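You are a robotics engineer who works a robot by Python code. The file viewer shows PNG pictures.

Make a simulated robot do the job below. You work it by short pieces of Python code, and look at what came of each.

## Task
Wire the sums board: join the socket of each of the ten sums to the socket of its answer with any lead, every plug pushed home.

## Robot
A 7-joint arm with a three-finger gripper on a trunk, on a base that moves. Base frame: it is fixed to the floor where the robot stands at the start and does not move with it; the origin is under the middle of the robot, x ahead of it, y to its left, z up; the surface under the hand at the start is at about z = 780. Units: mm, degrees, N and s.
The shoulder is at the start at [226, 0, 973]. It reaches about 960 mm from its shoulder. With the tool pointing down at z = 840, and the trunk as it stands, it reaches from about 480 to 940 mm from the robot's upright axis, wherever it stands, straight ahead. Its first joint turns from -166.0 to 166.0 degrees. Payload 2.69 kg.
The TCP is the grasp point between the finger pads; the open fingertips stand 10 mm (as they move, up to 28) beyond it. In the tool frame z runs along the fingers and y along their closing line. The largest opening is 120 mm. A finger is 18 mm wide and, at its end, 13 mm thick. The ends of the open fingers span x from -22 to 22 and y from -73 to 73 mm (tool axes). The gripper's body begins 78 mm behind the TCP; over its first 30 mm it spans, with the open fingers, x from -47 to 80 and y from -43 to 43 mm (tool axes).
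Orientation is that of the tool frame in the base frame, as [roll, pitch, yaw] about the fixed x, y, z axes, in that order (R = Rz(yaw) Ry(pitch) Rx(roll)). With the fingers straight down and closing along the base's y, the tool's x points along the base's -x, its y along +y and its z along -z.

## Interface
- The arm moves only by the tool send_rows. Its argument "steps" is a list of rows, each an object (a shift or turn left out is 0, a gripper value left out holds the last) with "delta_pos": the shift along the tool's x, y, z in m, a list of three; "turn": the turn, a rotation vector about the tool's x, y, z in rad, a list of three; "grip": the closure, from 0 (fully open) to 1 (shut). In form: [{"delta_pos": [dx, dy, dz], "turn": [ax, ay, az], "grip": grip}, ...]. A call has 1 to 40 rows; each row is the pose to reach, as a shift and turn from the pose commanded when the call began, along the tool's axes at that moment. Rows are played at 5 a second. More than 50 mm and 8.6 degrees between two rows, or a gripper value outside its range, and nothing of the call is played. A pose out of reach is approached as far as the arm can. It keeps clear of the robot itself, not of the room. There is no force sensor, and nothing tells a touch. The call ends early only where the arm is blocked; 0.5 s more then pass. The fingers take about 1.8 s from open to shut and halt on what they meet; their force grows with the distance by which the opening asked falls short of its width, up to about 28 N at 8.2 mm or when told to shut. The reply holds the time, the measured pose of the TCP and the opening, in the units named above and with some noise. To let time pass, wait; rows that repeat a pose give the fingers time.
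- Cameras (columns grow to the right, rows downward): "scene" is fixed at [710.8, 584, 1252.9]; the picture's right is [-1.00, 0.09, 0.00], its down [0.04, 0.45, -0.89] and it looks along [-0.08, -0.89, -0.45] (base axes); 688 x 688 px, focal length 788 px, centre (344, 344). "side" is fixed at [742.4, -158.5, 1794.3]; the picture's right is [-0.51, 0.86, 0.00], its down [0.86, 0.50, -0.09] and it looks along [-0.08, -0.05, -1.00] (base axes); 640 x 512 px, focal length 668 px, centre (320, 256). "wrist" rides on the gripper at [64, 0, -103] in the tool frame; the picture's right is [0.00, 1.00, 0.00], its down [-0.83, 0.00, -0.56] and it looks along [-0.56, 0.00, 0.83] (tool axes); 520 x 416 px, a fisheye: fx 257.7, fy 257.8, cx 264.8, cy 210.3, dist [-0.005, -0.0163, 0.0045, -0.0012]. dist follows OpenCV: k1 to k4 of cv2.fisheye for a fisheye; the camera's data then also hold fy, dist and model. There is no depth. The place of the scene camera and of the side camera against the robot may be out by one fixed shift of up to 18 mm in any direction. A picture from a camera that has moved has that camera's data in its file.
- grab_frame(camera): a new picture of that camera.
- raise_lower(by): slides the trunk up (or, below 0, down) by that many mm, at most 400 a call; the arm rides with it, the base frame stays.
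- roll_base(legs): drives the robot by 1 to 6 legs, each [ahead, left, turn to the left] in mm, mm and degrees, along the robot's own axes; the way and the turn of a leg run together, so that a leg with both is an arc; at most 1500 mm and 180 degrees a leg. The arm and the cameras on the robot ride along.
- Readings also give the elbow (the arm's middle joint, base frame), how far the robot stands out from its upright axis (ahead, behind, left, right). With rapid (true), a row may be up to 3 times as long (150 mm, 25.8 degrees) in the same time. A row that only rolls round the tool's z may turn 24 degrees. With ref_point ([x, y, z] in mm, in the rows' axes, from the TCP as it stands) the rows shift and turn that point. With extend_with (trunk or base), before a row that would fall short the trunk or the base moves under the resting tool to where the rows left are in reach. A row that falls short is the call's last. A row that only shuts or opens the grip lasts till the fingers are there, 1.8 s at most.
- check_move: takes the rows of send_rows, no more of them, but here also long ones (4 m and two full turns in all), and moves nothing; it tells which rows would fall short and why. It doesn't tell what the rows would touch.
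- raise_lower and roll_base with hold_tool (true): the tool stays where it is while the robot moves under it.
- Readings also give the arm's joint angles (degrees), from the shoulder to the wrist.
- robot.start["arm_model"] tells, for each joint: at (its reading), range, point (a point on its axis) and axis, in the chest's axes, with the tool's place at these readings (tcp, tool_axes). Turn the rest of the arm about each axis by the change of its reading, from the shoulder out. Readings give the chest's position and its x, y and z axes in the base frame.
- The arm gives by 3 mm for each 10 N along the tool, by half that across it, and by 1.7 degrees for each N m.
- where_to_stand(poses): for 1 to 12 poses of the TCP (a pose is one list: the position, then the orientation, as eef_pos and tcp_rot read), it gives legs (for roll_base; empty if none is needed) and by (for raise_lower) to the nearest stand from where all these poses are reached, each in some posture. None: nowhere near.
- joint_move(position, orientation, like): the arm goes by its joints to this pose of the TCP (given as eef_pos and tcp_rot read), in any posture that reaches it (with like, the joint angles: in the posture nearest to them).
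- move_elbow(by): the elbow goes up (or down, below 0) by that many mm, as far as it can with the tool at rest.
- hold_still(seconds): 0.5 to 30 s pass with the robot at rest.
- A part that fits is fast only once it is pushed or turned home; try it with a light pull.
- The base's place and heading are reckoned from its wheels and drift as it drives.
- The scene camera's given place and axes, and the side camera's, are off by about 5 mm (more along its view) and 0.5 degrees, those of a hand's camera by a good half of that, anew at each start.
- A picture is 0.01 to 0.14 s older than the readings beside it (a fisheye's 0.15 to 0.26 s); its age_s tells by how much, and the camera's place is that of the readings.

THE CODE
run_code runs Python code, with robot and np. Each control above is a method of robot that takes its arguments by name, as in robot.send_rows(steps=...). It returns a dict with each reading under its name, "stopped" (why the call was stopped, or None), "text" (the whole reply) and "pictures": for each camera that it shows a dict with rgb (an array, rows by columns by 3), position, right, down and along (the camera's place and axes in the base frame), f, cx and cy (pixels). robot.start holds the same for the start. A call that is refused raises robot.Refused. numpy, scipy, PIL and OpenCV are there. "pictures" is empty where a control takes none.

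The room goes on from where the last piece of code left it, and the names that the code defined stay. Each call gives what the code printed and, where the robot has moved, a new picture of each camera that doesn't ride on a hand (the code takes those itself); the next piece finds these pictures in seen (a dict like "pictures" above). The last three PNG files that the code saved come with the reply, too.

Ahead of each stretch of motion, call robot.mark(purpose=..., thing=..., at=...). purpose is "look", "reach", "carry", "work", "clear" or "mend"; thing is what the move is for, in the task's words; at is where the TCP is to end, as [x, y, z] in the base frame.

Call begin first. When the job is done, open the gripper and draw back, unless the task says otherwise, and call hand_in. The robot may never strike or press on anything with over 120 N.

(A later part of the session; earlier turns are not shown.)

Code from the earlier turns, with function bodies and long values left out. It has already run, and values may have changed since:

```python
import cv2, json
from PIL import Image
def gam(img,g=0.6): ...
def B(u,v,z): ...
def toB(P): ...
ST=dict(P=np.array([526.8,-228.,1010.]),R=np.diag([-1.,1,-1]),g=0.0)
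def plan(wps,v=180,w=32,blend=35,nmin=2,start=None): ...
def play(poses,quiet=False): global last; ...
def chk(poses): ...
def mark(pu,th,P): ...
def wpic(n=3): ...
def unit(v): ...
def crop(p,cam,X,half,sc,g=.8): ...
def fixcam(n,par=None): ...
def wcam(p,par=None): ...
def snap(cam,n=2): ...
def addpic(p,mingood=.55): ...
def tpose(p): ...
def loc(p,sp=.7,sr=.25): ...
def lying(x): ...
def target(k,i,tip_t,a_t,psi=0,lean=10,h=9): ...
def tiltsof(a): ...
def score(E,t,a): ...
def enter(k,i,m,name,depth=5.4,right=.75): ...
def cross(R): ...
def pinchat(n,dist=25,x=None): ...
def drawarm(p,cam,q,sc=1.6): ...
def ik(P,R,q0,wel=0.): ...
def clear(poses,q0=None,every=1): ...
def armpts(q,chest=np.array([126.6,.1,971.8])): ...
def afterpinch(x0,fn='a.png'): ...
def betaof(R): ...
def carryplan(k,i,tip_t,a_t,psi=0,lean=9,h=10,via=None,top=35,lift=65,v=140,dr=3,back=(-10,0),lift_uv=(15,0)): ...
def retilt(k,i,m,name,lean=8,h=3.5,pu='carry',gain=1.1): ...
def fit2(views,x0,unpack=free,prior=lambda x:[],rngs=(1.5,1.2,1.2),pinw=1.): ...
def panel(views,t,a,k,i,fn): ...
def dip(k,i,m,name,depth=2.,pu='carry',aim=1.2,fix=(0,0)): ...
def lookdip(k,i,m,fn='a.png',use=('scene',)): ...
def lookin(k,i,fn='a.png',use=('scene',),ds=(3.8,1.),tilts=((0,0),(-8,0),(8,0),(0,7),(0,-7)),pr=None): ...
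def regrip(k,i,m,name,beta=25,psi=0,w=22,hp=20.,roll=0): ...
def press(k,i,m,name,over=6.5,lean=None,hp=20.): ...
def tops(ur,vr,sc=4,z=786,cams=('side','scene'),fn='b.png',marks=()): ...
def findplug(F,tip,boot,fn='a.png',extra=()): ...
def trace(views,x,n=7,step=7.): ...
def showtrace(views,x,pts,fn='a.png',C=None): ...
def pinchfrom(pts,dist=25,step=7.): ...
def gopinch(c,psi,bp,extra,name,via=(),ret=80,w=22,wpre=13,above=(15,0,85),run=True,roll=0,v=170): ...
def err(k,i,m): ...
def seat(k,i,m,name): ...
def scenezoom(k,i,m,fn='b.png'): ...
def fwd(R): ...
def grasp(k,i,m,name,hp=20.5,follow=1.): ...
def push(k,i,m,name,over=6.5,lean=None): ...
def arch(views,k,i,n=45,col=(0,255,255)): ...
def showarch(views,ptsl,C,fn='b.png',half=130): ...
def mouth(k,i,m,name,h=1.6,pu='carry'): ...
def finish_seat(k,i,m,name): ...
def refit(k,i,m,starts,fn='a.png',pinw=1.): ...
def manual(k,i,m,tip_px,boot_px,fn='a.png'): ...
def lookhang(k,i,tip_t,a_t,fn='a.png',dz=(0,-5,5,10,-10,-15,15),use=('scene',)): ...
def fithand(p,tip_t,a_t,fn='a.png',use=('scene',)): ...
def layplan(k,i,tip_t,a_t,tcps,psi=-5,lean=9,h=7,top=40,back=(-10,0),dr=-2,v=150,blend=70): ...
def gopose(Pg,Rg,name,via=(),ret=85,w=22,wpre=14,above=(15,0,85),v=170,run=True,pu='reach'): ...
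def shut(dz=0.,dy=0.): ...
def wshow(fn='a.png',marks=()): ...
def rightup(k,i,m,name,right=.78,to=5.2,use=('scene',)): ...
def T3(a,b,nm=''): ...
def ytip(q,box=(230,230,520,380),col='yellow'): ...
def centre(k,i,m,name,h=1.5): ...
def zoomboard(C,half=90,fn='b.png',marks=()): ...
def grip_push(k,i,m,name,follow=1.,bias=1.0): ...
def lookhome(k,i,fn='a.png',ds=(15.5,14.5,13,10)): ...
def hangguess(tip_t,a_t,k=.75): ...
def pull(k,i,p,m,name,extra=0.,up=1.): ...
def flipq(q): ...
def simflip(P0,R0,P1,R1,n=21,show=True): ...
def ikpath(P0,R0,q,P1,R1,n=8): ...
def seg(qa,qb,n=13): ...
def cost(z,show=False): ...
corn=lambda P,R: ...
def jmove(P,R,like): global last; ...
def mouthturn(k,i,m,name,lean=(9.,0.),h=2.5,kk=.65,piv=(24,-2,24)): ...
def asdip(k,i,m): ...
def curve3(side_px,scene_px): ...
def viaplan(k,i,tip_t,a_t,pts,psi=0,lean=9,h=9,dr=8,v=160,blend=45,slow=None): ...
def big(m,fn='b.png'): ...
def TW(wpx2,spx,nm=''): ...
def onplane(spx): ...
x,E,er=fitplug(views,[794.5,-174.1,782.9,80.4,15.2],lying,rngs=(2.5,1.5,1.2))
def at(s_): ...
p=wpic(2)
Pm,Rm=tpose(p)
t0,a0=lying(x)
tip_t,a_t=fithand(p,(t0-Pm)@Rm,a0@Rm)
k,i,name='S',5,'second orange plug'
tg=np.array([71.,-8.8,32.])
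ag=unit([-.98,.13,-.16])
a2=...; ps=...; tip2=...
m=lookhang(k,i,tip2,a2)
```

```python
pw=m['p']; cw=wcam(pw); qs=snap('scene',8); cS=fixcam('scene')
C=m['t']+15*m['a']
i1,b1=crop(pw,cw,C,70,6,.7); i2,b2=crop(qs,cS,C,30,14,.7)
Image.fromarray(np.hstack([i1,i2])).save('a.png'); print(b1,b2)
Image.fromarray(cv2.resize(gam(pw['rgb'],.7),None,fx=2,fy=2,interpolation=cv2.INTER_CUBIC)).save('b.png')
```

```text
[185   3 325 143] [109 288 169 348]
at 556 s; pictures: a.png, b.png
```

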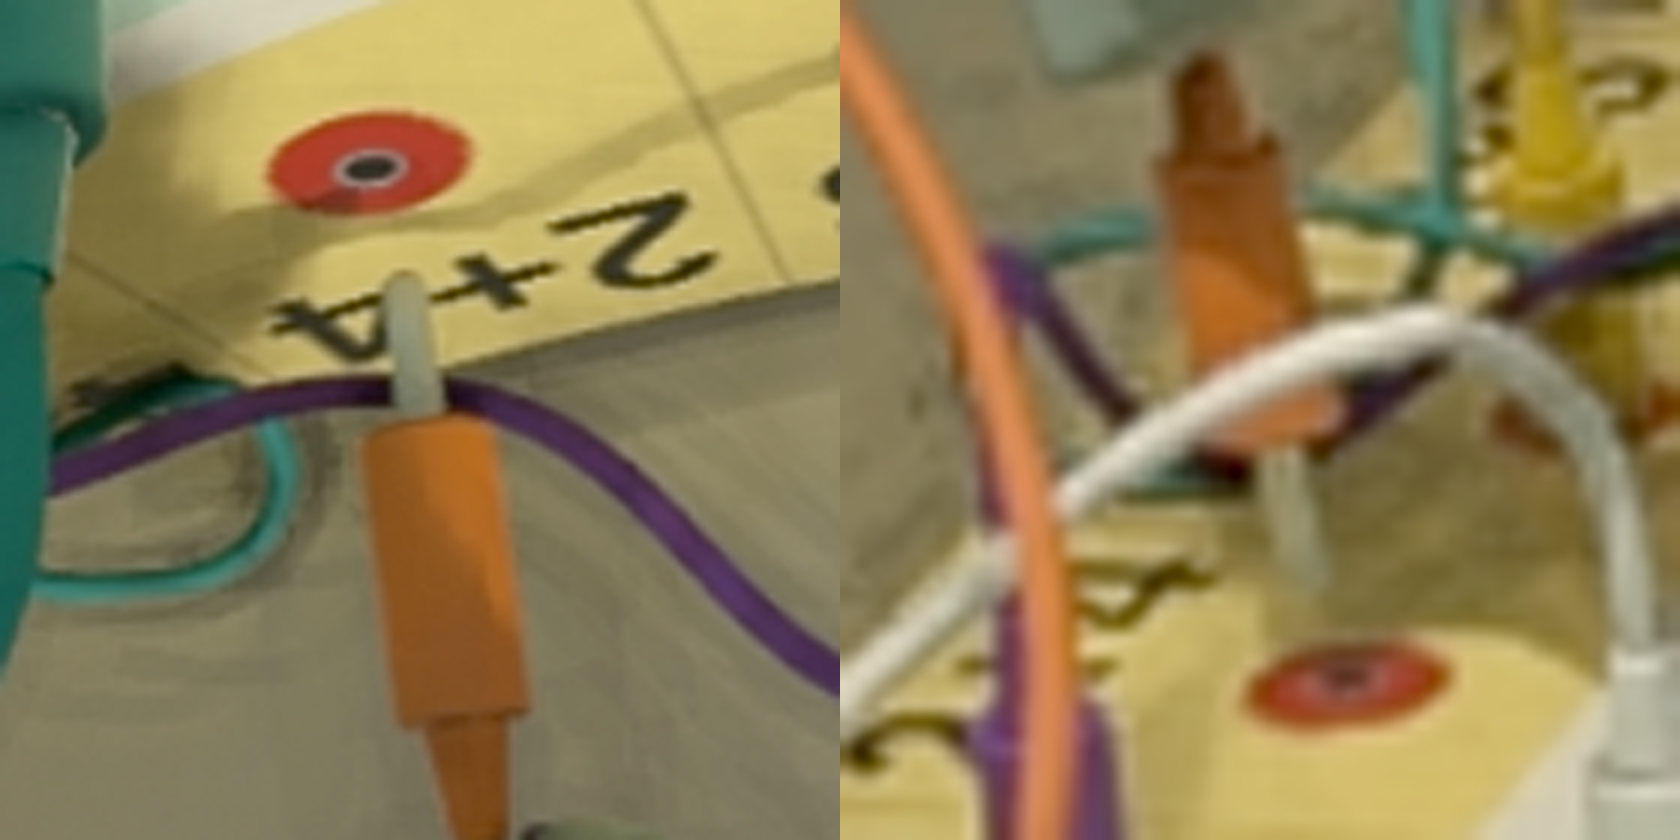

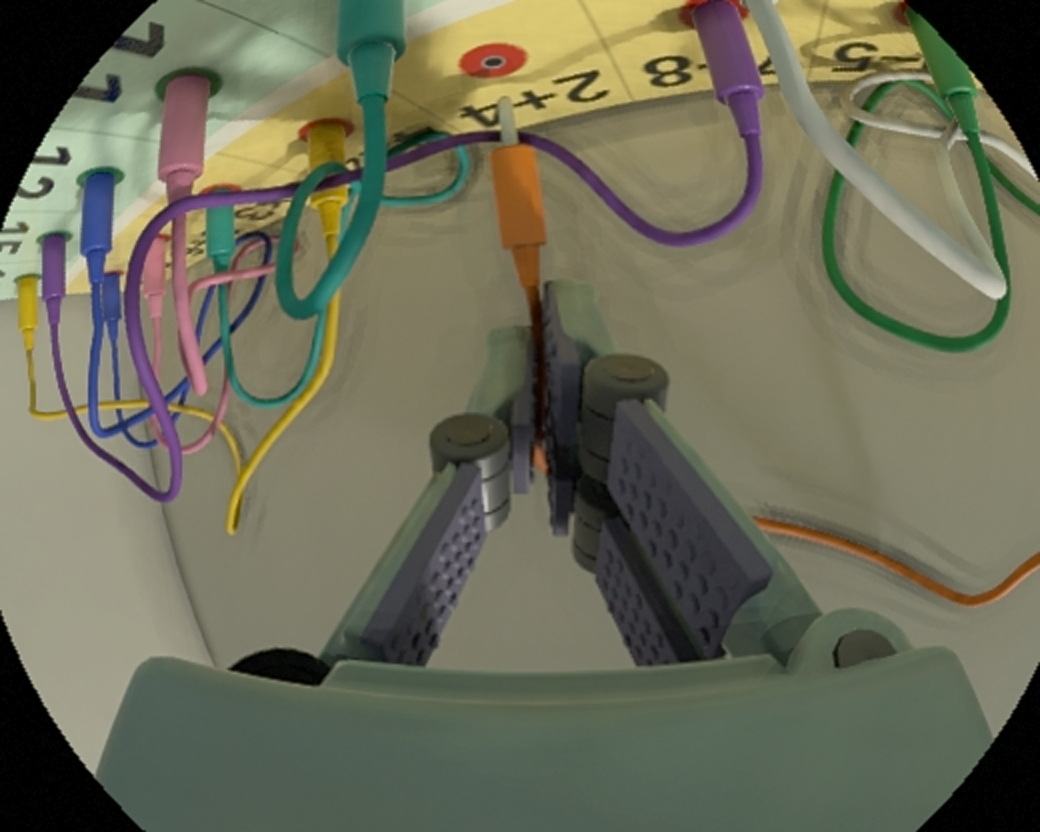

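```python
P0=ST['P'].copy(); R0=ST['R'].copy()
ps=plan([(P0+B(-14,4,20),R0,1),(P0+B(-33,10,30),R0,1)],v=80,blend=15)
print(chk(ps)); mark('mend',name+': free it from the purple strand',ps[-1][0]); play(ps)
pw=wshow('a.png'); zoomboard(B(915,-90,880),80,'b.png')
```

```text
every row is in reach
t 558.0 n 6 cmdB [893.22 -80.63 941.46] errB [-0.85  0.88  0.14] rot [ 0.11 -0.05  0.17] w 1.8 q [-30.  92.  80. 107. -45. -56. -49.] chest z 969.4
at 558 s; pictures: scene, side, a.png, b.png
```

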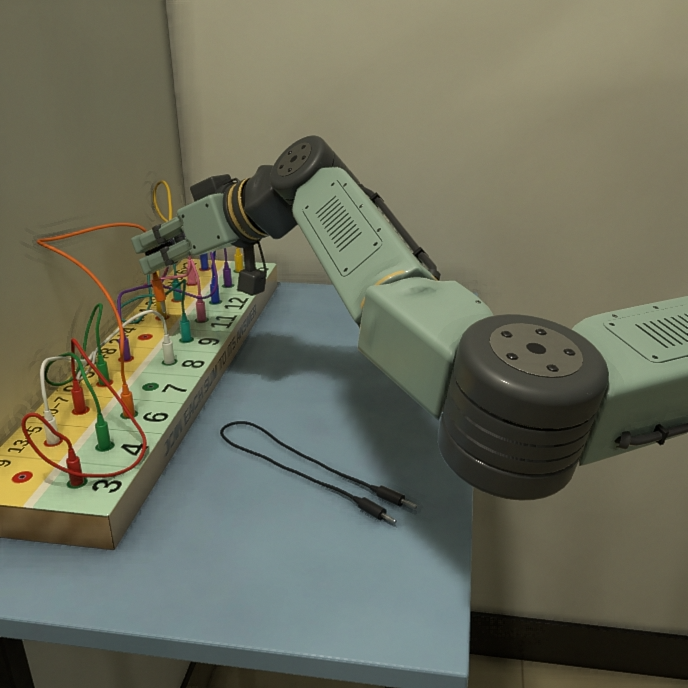

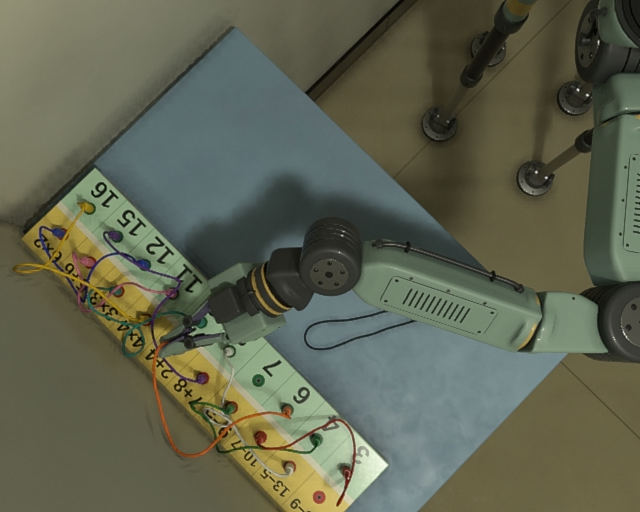

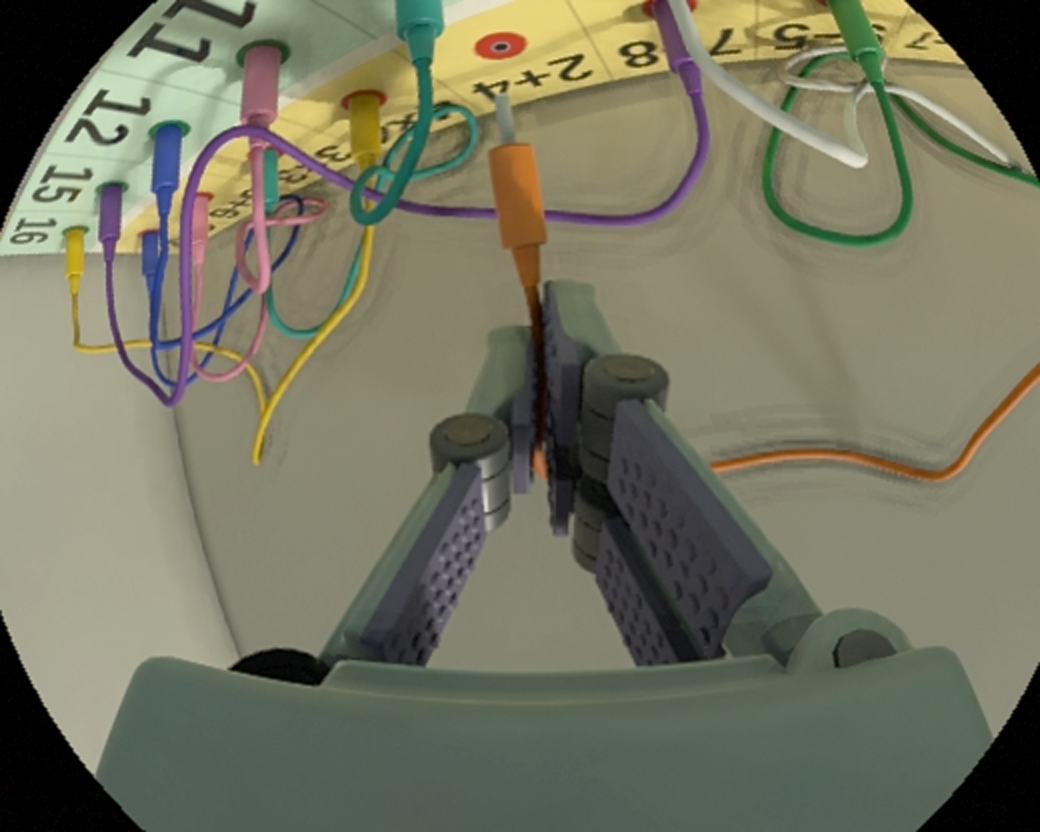

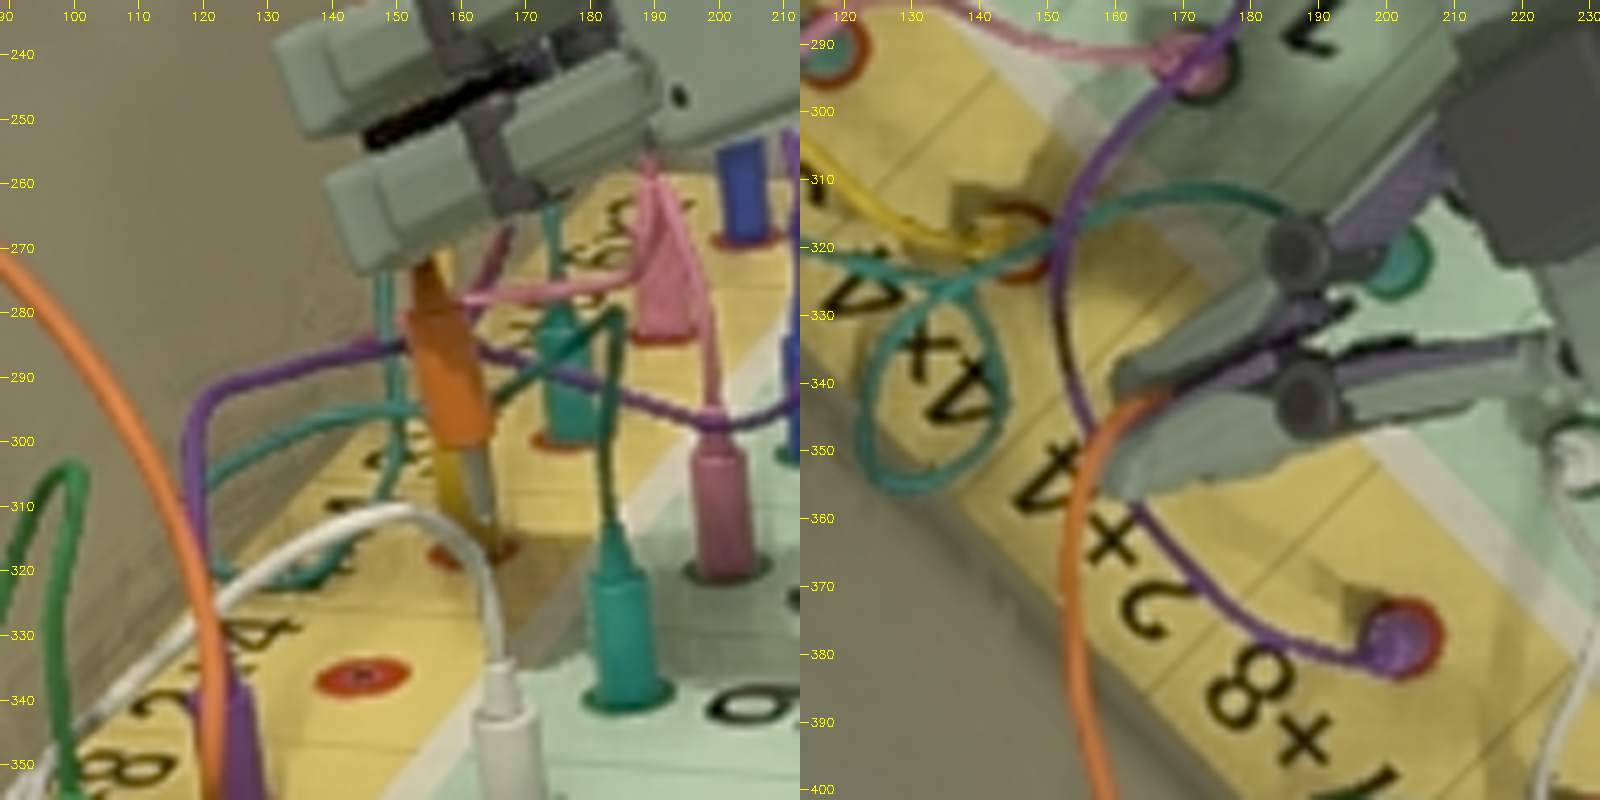

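```python
Pt=P0+B(-1.5,-.8,-4.5)
ps=plan([(P0+B(-27,7,-2),R0,1),(Pt,R0,1)],v=60,blend=16)
print(chk(ps)); mark('carry',name,Pt); play(ps); m=lookhang(k,i,tip2,a2); print(err(k,i,m))
Image.fromarray(cv2.resize(gam(m['p']['rgb'],.7),None,fx=2,fy=2,interpolation=cv2.INTER_CUBIC)).save('b.png')
```

```text
every row is in reach
t 560.2 n 9 cmdB [924.72 -91.43 906.96] errB [ 1.75  0.05 -1.96] rot [ 0.02 -0.1  -0.12] w 1.8 q [-26.  89.  83. 100. -41. -52. -48.] chest z 968.9
loc 2 [ 0.23  1.88 -0.06  0.04  0.01 -0.01] 0.01
wrist only [-2.9  -0.6   6.36] [ 9.06 -1.54] 36.1
stereo     [-0.55 -1.49  5.55] [ 7.62 -1.03] [34.7, 35.5] [ 0.16  0.18  0.04 -0.1   0.2   0.21]
rigid      [-1.19  0.57  5.15] [ 9.39 -3.43]
in tool [ 68.21 -10.41  39.82] [-0.93  0.16 -0.32] hand-cmd [ 0.28  1.39 -1.35]
[-0.39 -1.51  5.55]
at 560 s; pictures: scene, side, a.png, b.png
```

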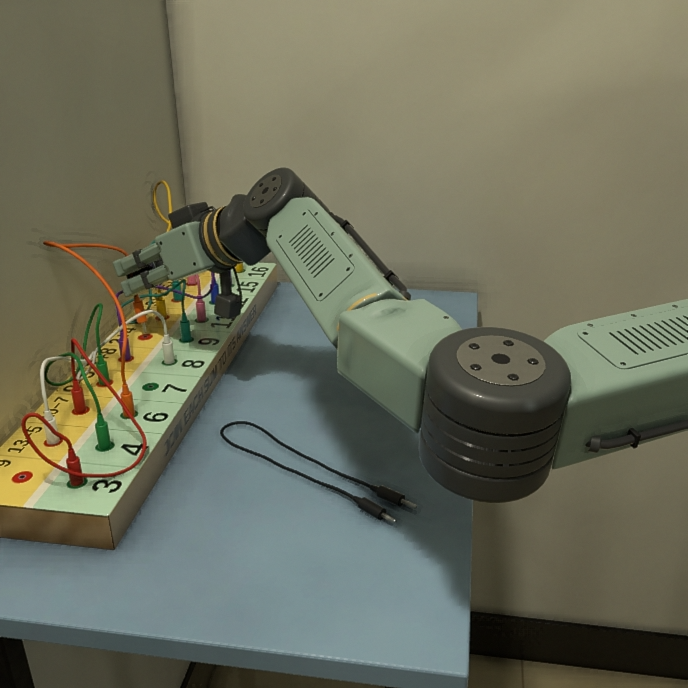

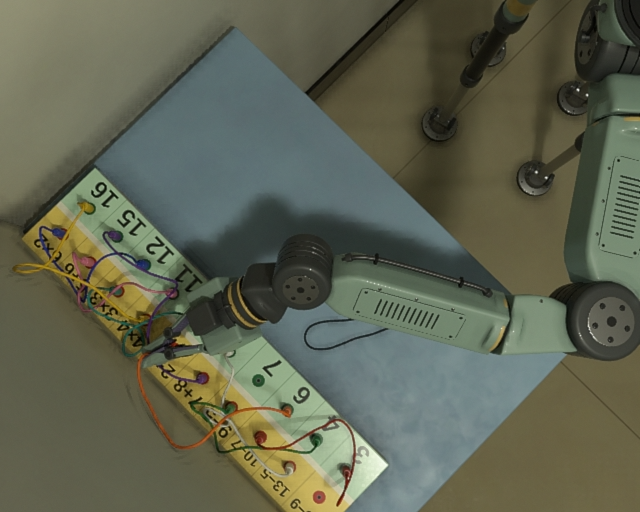

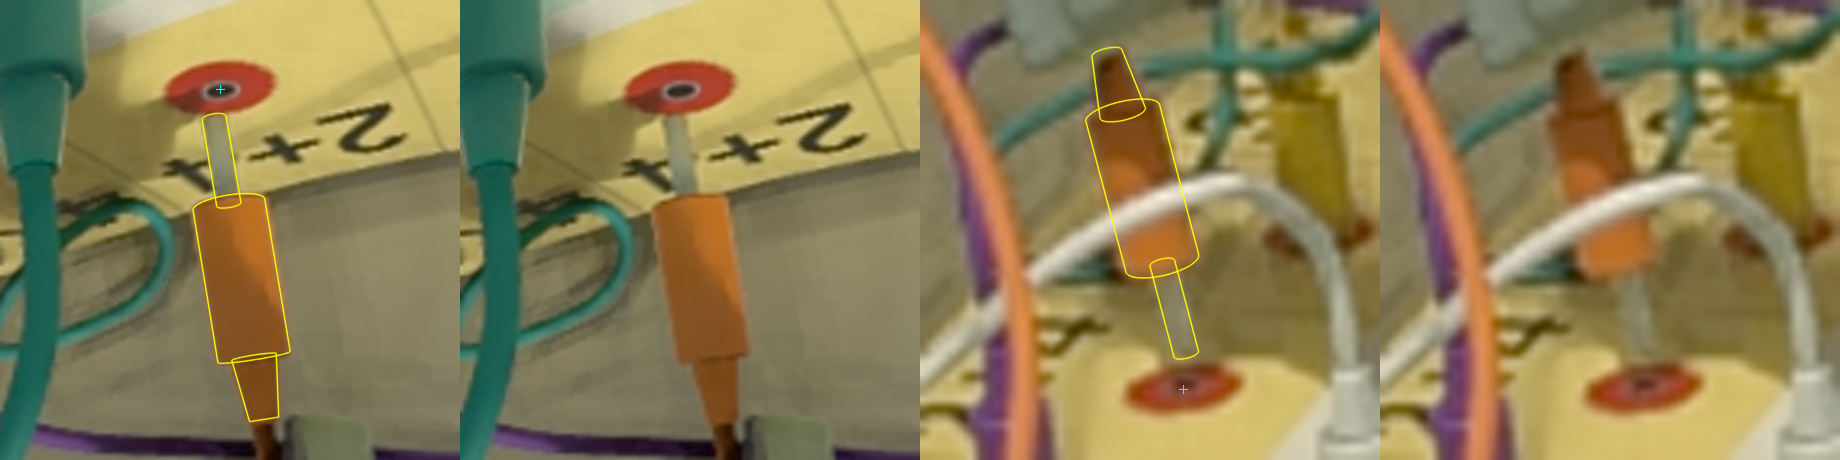

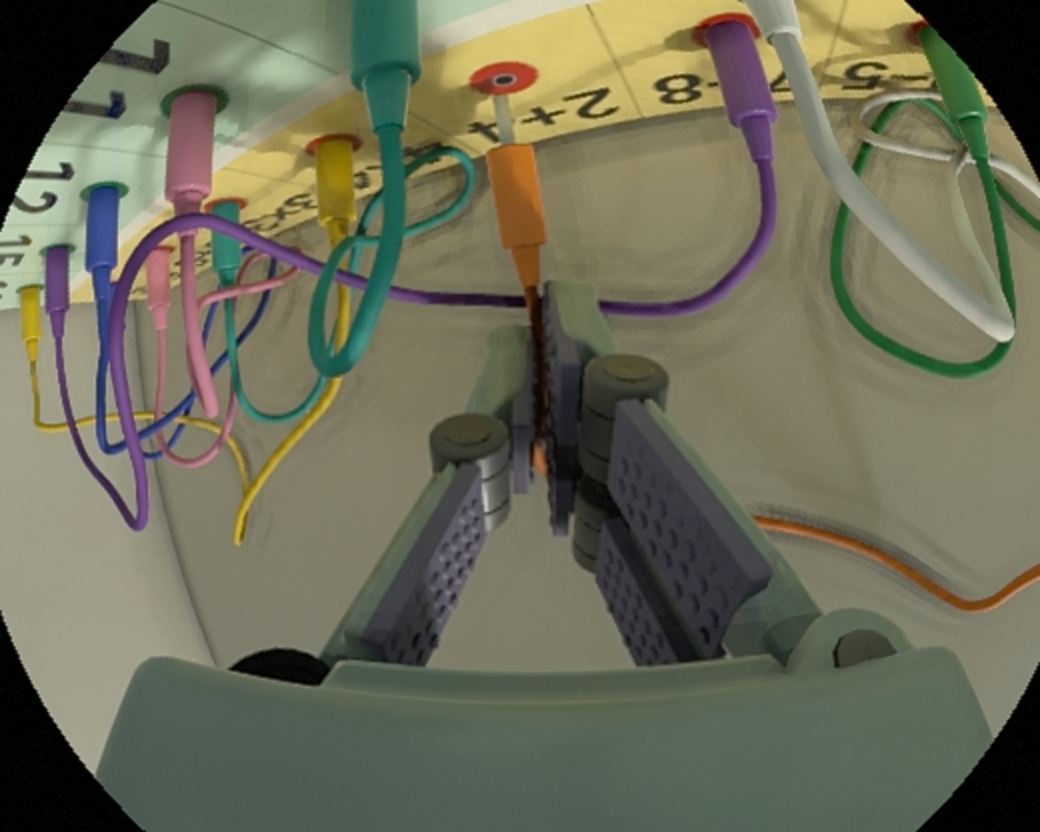

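```python
m=mouth(k,i,m,name,h=2.0); print(err(k,i,m))
```

```text
t 561.0 n 4 cmdB [925.07 -89.91 903.4 ] errB [ 0.71  0.01 -0.2 ] rot [ 0.02 -0.1  -0.12] w 1.8 q [-26.  88.  83. 101. -40. -52. -48.] chest z 968.9
loc 2 [ 0.4   1.54  0.7   0.03 -0.   -0.03] 0.01
wrist only [-0.97  0.38  4.32] [ 6.96 -0.89] 38.1
stereo     [ 0.22 -0.2   3.57] [ 6.08 -0.34] [34.7, 27.5] [ 0.1   0.35  0.03 -0.08 -1.41  0.49]
rigid      [-0.03 -0.06  3.8 ] [ 7.57 -1.01]
in tool [ 68.28 -10.47  40.17] [-0.93  0.16 -0.34] hand-cmd [0.39 1.33 0.44]
[ 0.35 -0.21  3.57]
at 561 s; pictures: scene, side, a.png
```

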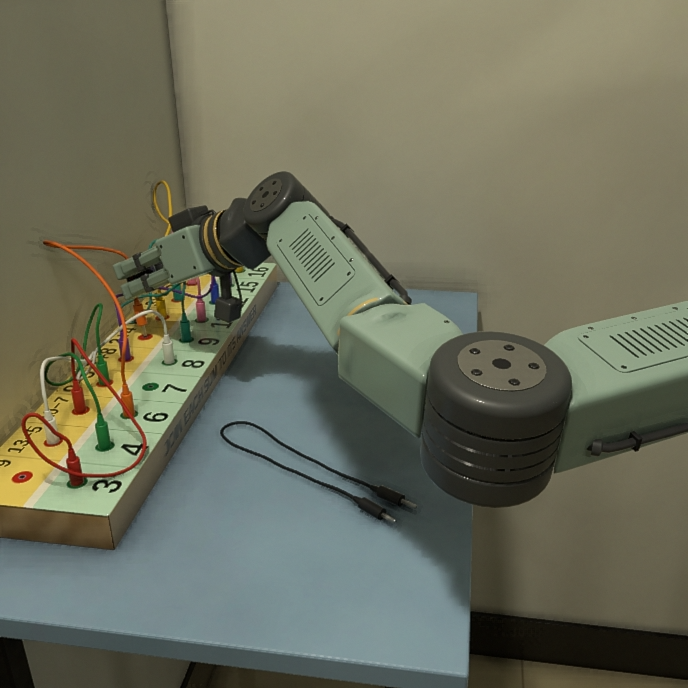

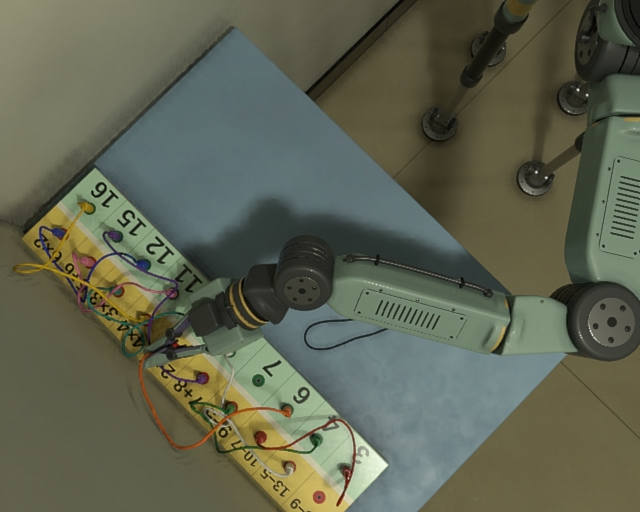

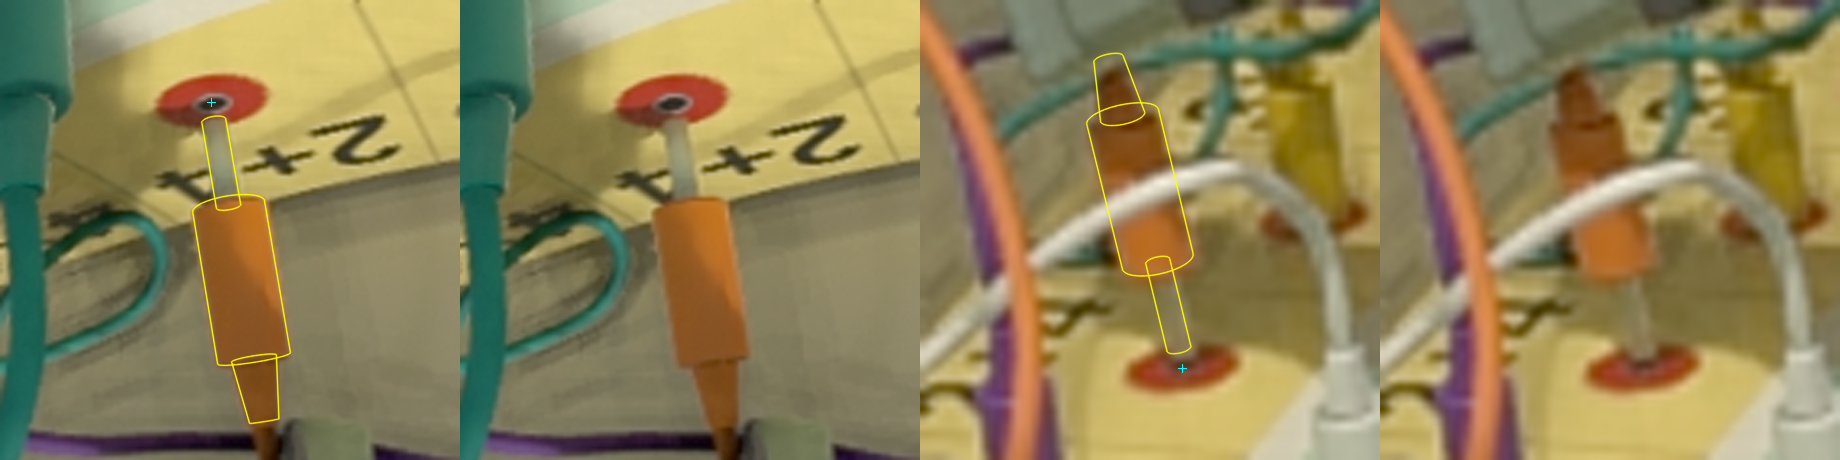

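```python
m=dip(k,i,m,name,depth=2.4,fix=(.3,0))
```

```text
t 562.1 n 4 cmdB [924.72 -89.69 897.44] errB [0.06 0.04 0.16] rot [-0.14 -0.23 -0.01] w 1.8 q [-27.  88.  84. 101. -40. -52. -49.] chest z 968.9
loc 3 [ 0.34  0.63  1.64 -0.02 -0.08 -0.04] 0.03
tip [ 1.43 -0.87 -1.24] lean [ 4.74 -0.29] at the surface [ 1.53 -0.87] [23.0, 21.9]
at 562 s; pictures: scene, side, a.png
```

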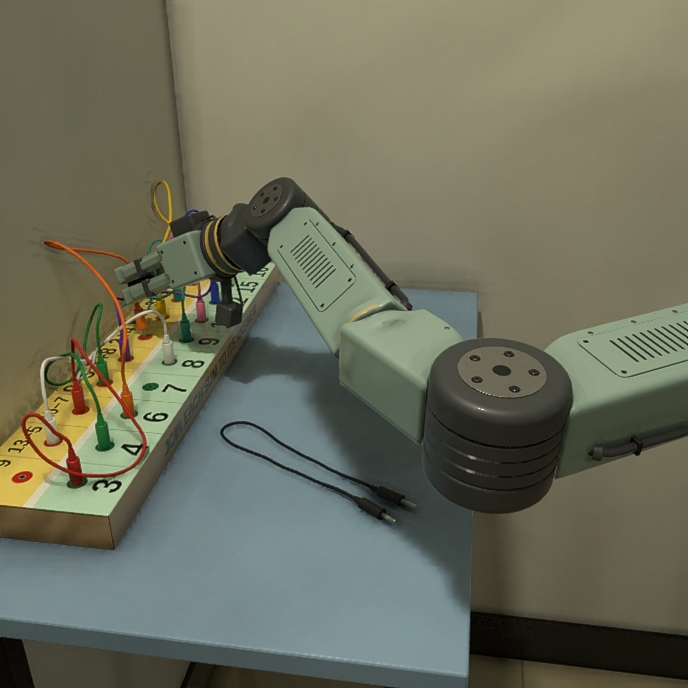

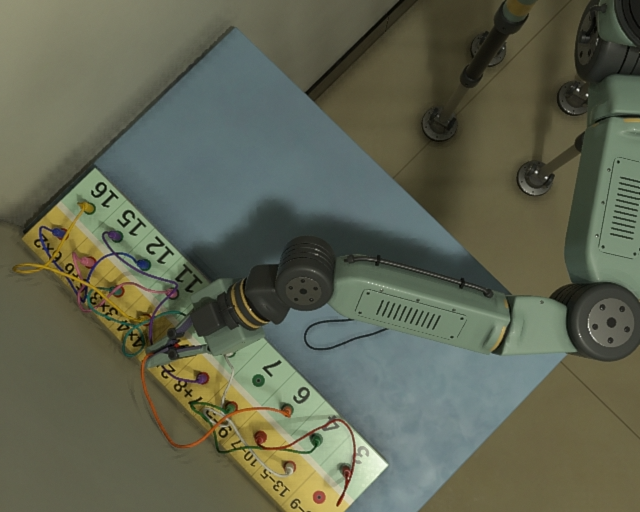

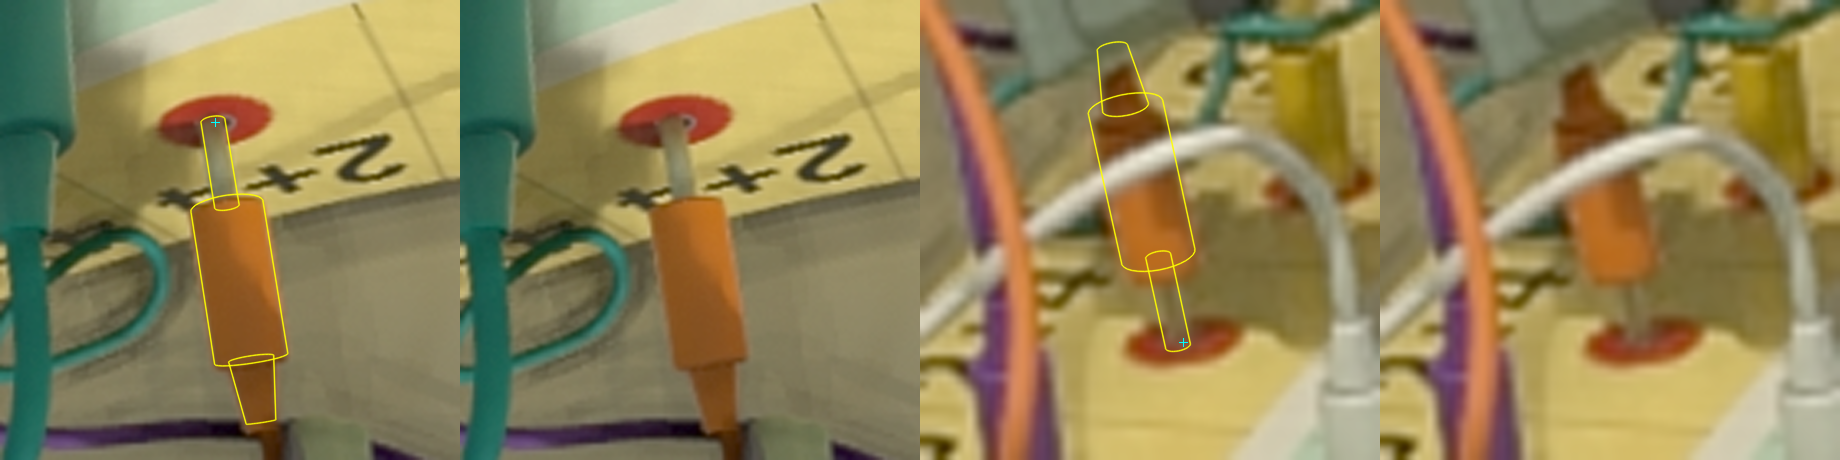

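```python
m2=refit(k,i,m,[np.array([0,-.5,0,5,2]),np.array([1,-1,-.3,4,4]),np.array([0,0,-2,6,0]),np.array([0,-1,-.5,6,5])],pinw=.3,fn='b.png'); big(m2)
```

```text
[ 0.  -0.5  0.   5.   2. ] -> [ 1.26 -0.85 -1.28] [ 5.15 -0.34] [24.9, 23.5]
[ 1.  -1.  -0.3  4.   4. ] -> [ 1.13 -0.83 -2.01] [ 5.49 -0.45] [26.1, 24.9]
[ 0  0 -2  6  0] -> [ 1.28 -1.16 -2.61] [4.76 0.28] [21.0, 27.6]
[ 0.  -1.  -0.5  6.   5. ] -> [ 1.48 -1.25 -2.55] [4.38 0.56] [23.6, 27.2]
best [ 1.13 -0.83 -2.01] [ 5.49 -0.45] [26.1, 24.9] [ 0.16  1.01  0.06  0.09 -1.34  0.02] in tool [ 68.32 -10.32  41.97] [-0.92  0.15 -0.35]
at 562 s; pictures: b.png
```

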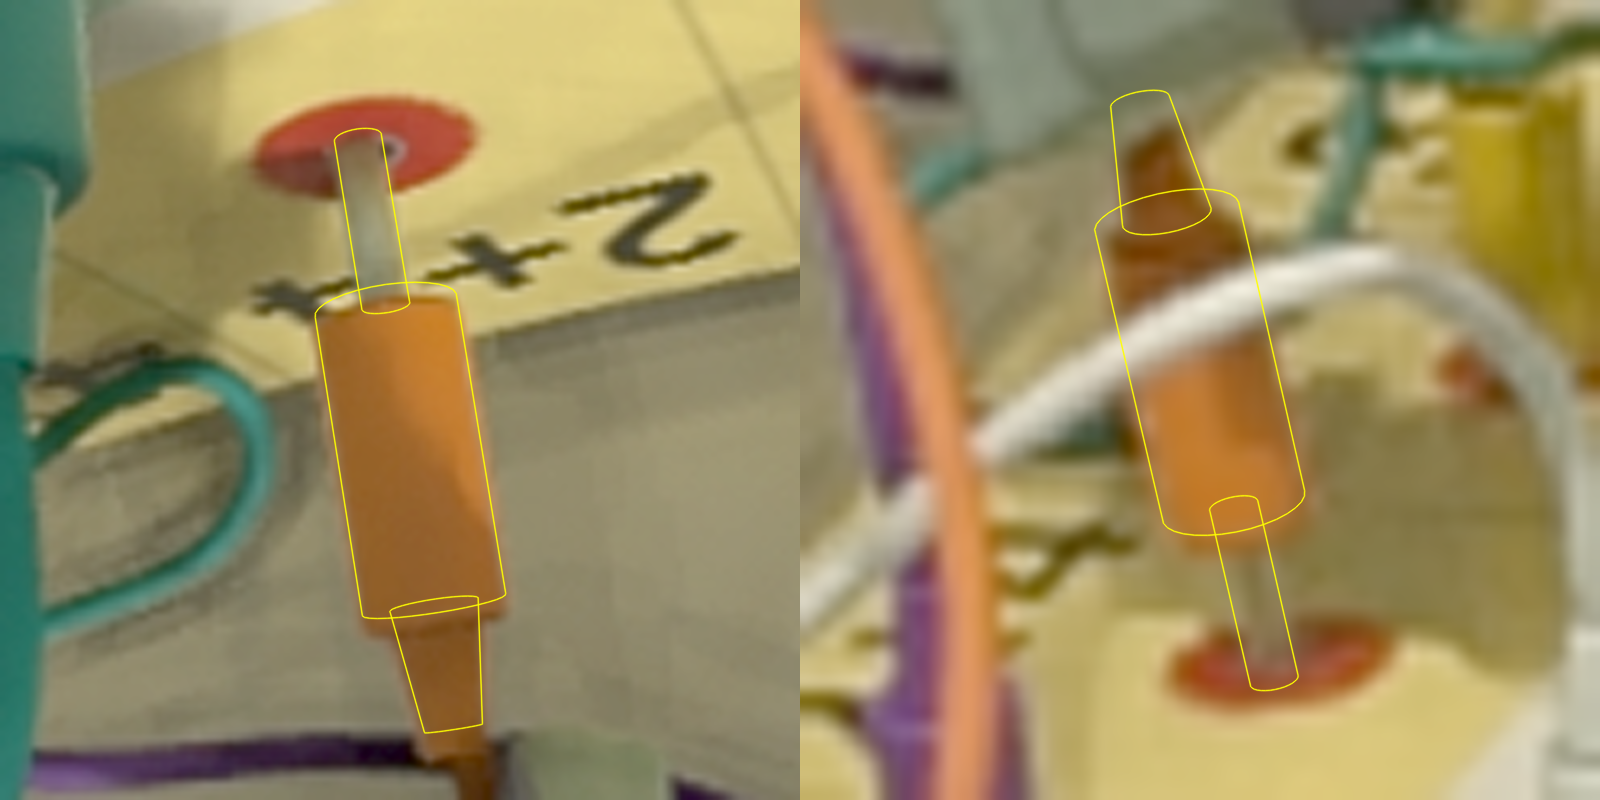

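```python
P=ST['P'].copy()
ps=[(P+B(-.6,.7,-.6),ST['R'],1.),(P+B(-1.5,.8,-2),ST['R'],1.),(P+B(-2.6,.8,-3.3),ST['R'],1.),(P+B(-3.2,.8,-4.0),ST['R'],1.)]
mark('carry',name,ps[-1][0]); play(ps); m=lookin(k,i); big(m)
```

```text
t 563.2 n 4 cmdB [921.52 -88.89 893.44] errB [-0.89 -0.28  2.76] rot [ 0.01 -0.34  0.15] w 1.8 q [-27.  87.  84. 102. -39. -52. -49.] chest z 969.0
loc 4 [ 0.65  1.24 -0.17 -0.04 -0.07 -0.01] 0.04
in hole: depth,tilts,offset [ 4.56  3.29 -0.57  0.23  0.06] [27.4, 28.8]
hole in tool [61.94 -8.71 40.31] hand-cmd [0.31 0.67 1.01]
at 563 s; pictures: scene, side, a.png, b.png
```

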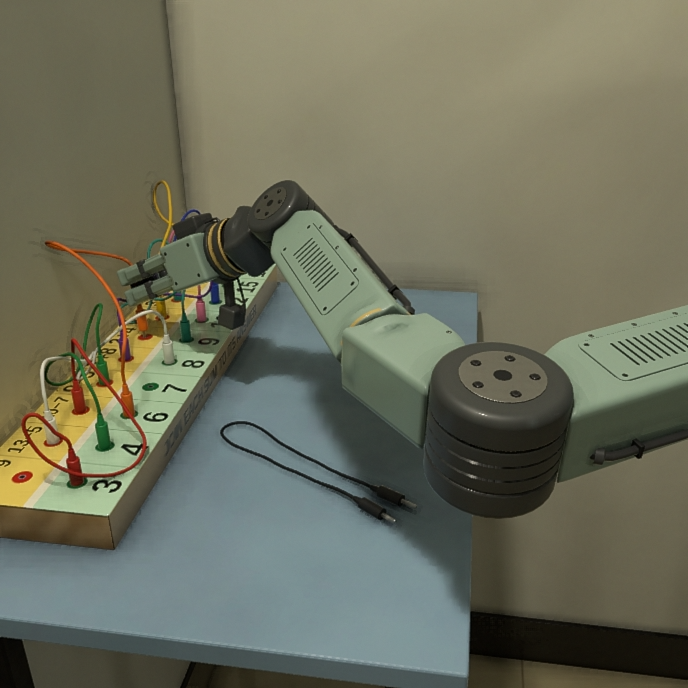

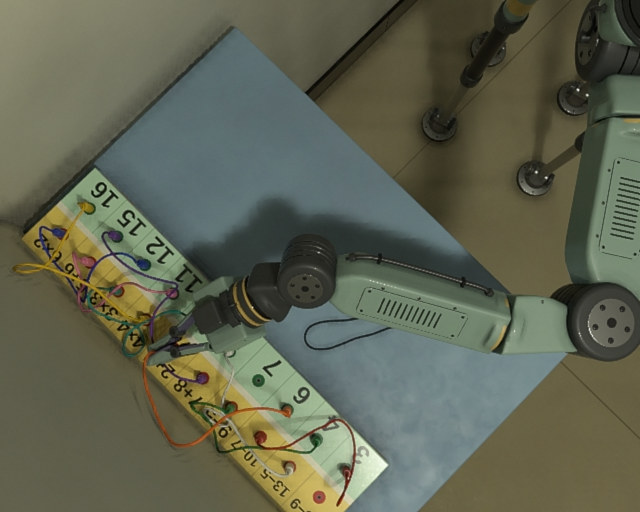

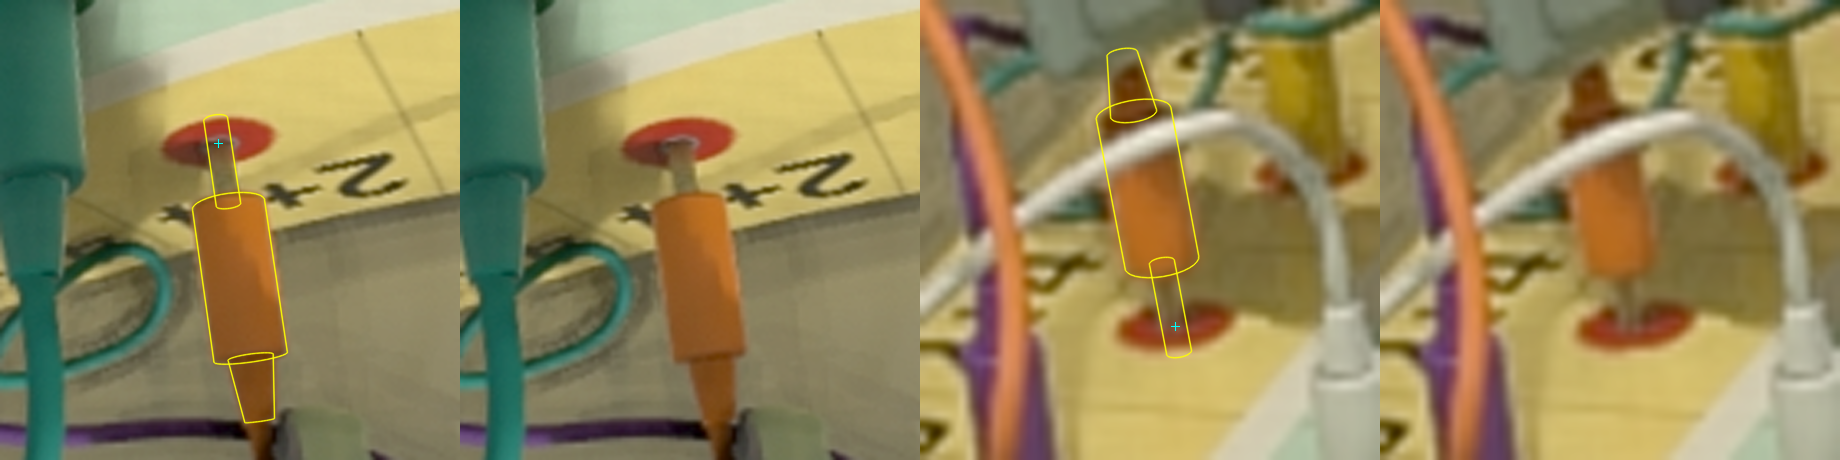

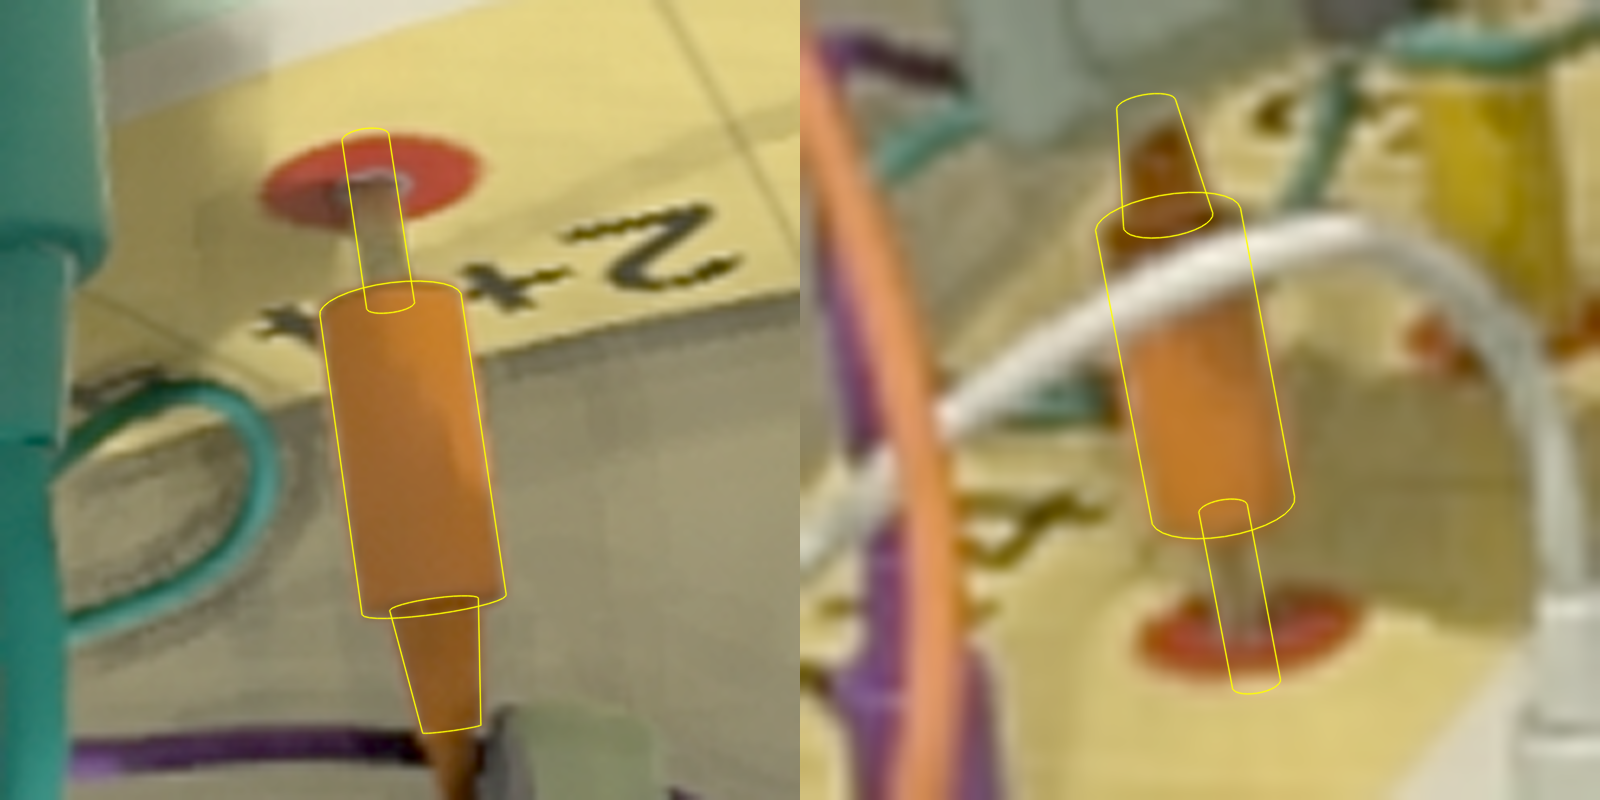

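```python
m=regrip(k,i,m,name,beta=34,psi=-20,w=21); scenezoom(k,i,m)
```

```text
every row is in reach
t 566.7 n 11 cmdB [925.36 -89.5  871.02] errB [0.77 1.03 0.58] rot [-0.03 -0.09 -0.3 ] w 17.1 q [-16.  95.  82.  79. -77. -69. -31.] chest z 967.8
loc 4 [-0.14  1.01 -0.21 -0.04  0.01 -0.12] 0.04
in hole: depth,tilts,offset [ 3.84 -2.35 -0.06 -0.01  0.07] [18.6]
hole in tool [23.54 -0.78 44.95] hand-cmd [ 0.06  1.35 -0.02]
at 567 s; pictures: scene, side, a.png, b.png
```

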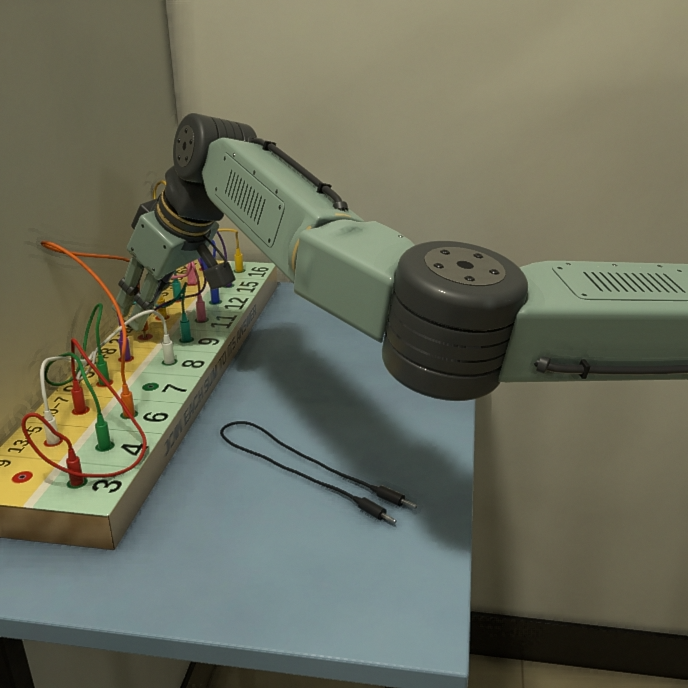

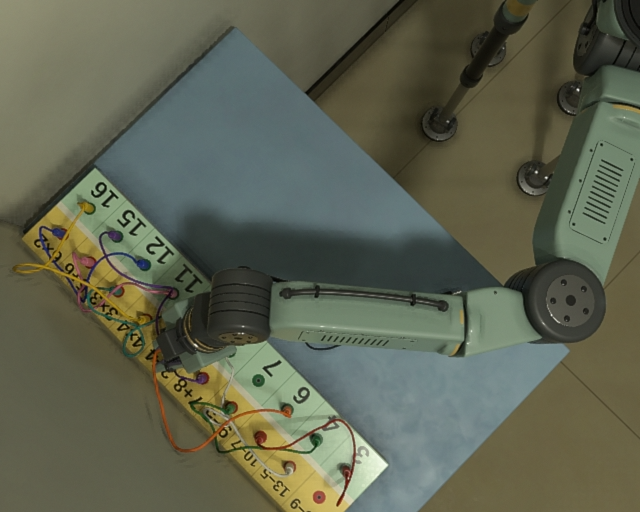

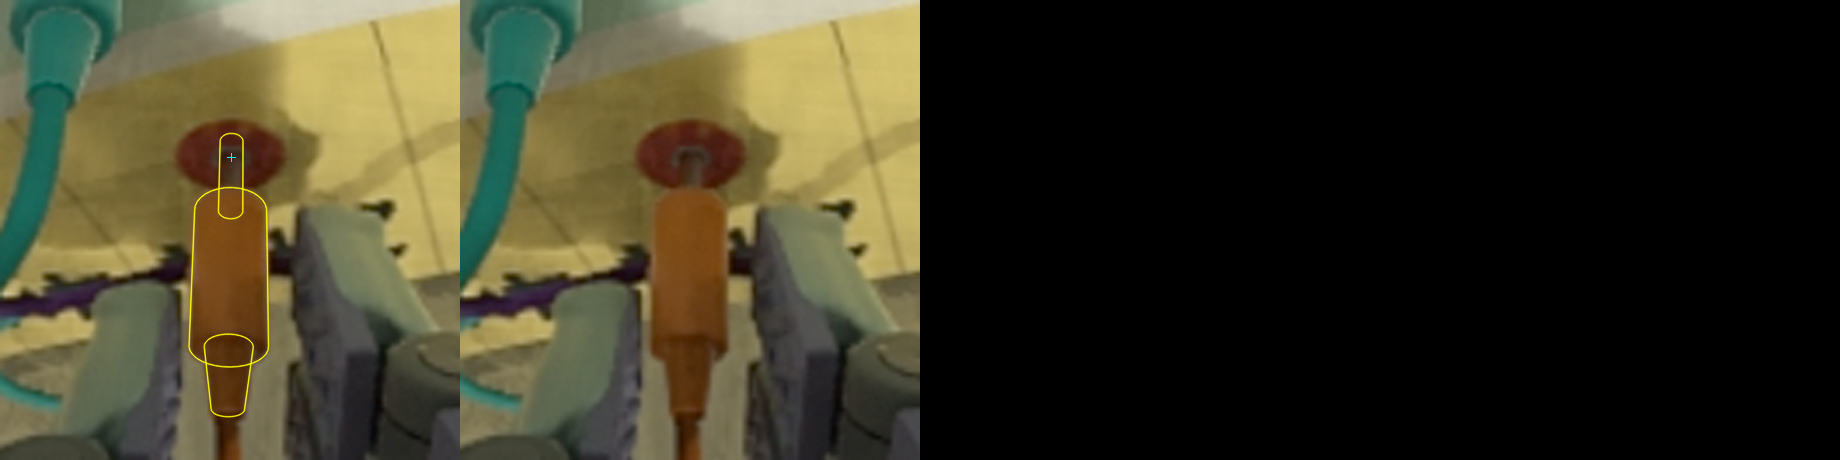

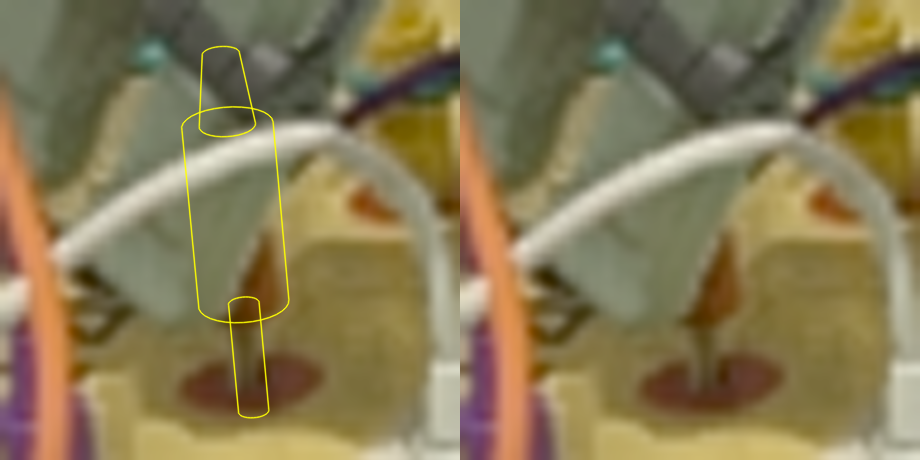

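```python
m,p,x=grip_push(k,i,m,name,bias=.5)
```

```text
shift [-1.04 -0.48  1.21]
t 568.0 n 4 cmdB [924.32 -89.99 872.23] errB [-0.63  0.99  0.27] rot [ 0.04 -0.12 -0.35] w 12.3 q [-16.  96.  82.  79. -77. -70. -32.] chest z 967.8
loc 5 [ 0.44  1.38 -0.47 -0.04  0.01 -0.12] 0.04
in hole: depth,tilts,offset [ 3.81 -3.94  0.96  0.06  0.14] [19.7]
hole in tool [23.22 -0.17 46.59] hand-cmd [-0.25  1.69 -0.06]
axis x at z=26,19 and body top 11.3 7.2 [ 4.6 -0.4 14.4]
lean -4.031656807990682 side -0.4420020596152913
lean -3.5 gap 11.4
t 569.7 n 8 cmdB [928.97 -91.58 854.65] errB [-2.17  2.15  7.05] rot [ 0.   -0.25 -0.35] w 12.3 q [-13.  95.  82.  75. -78. -72. -29.] chest z 968.1
loc 1 [-0.5  -0.81  1.36 -0.02  0.01  0.  ] 0.0
hand vs cmd [-1.85 -0.22  5.87] hole in tool [17.93  2.01 35.81]
GAP 0.37 [-0.57 -2.09] 17.0
at 570 s; pictures: scene, side, a.png
```

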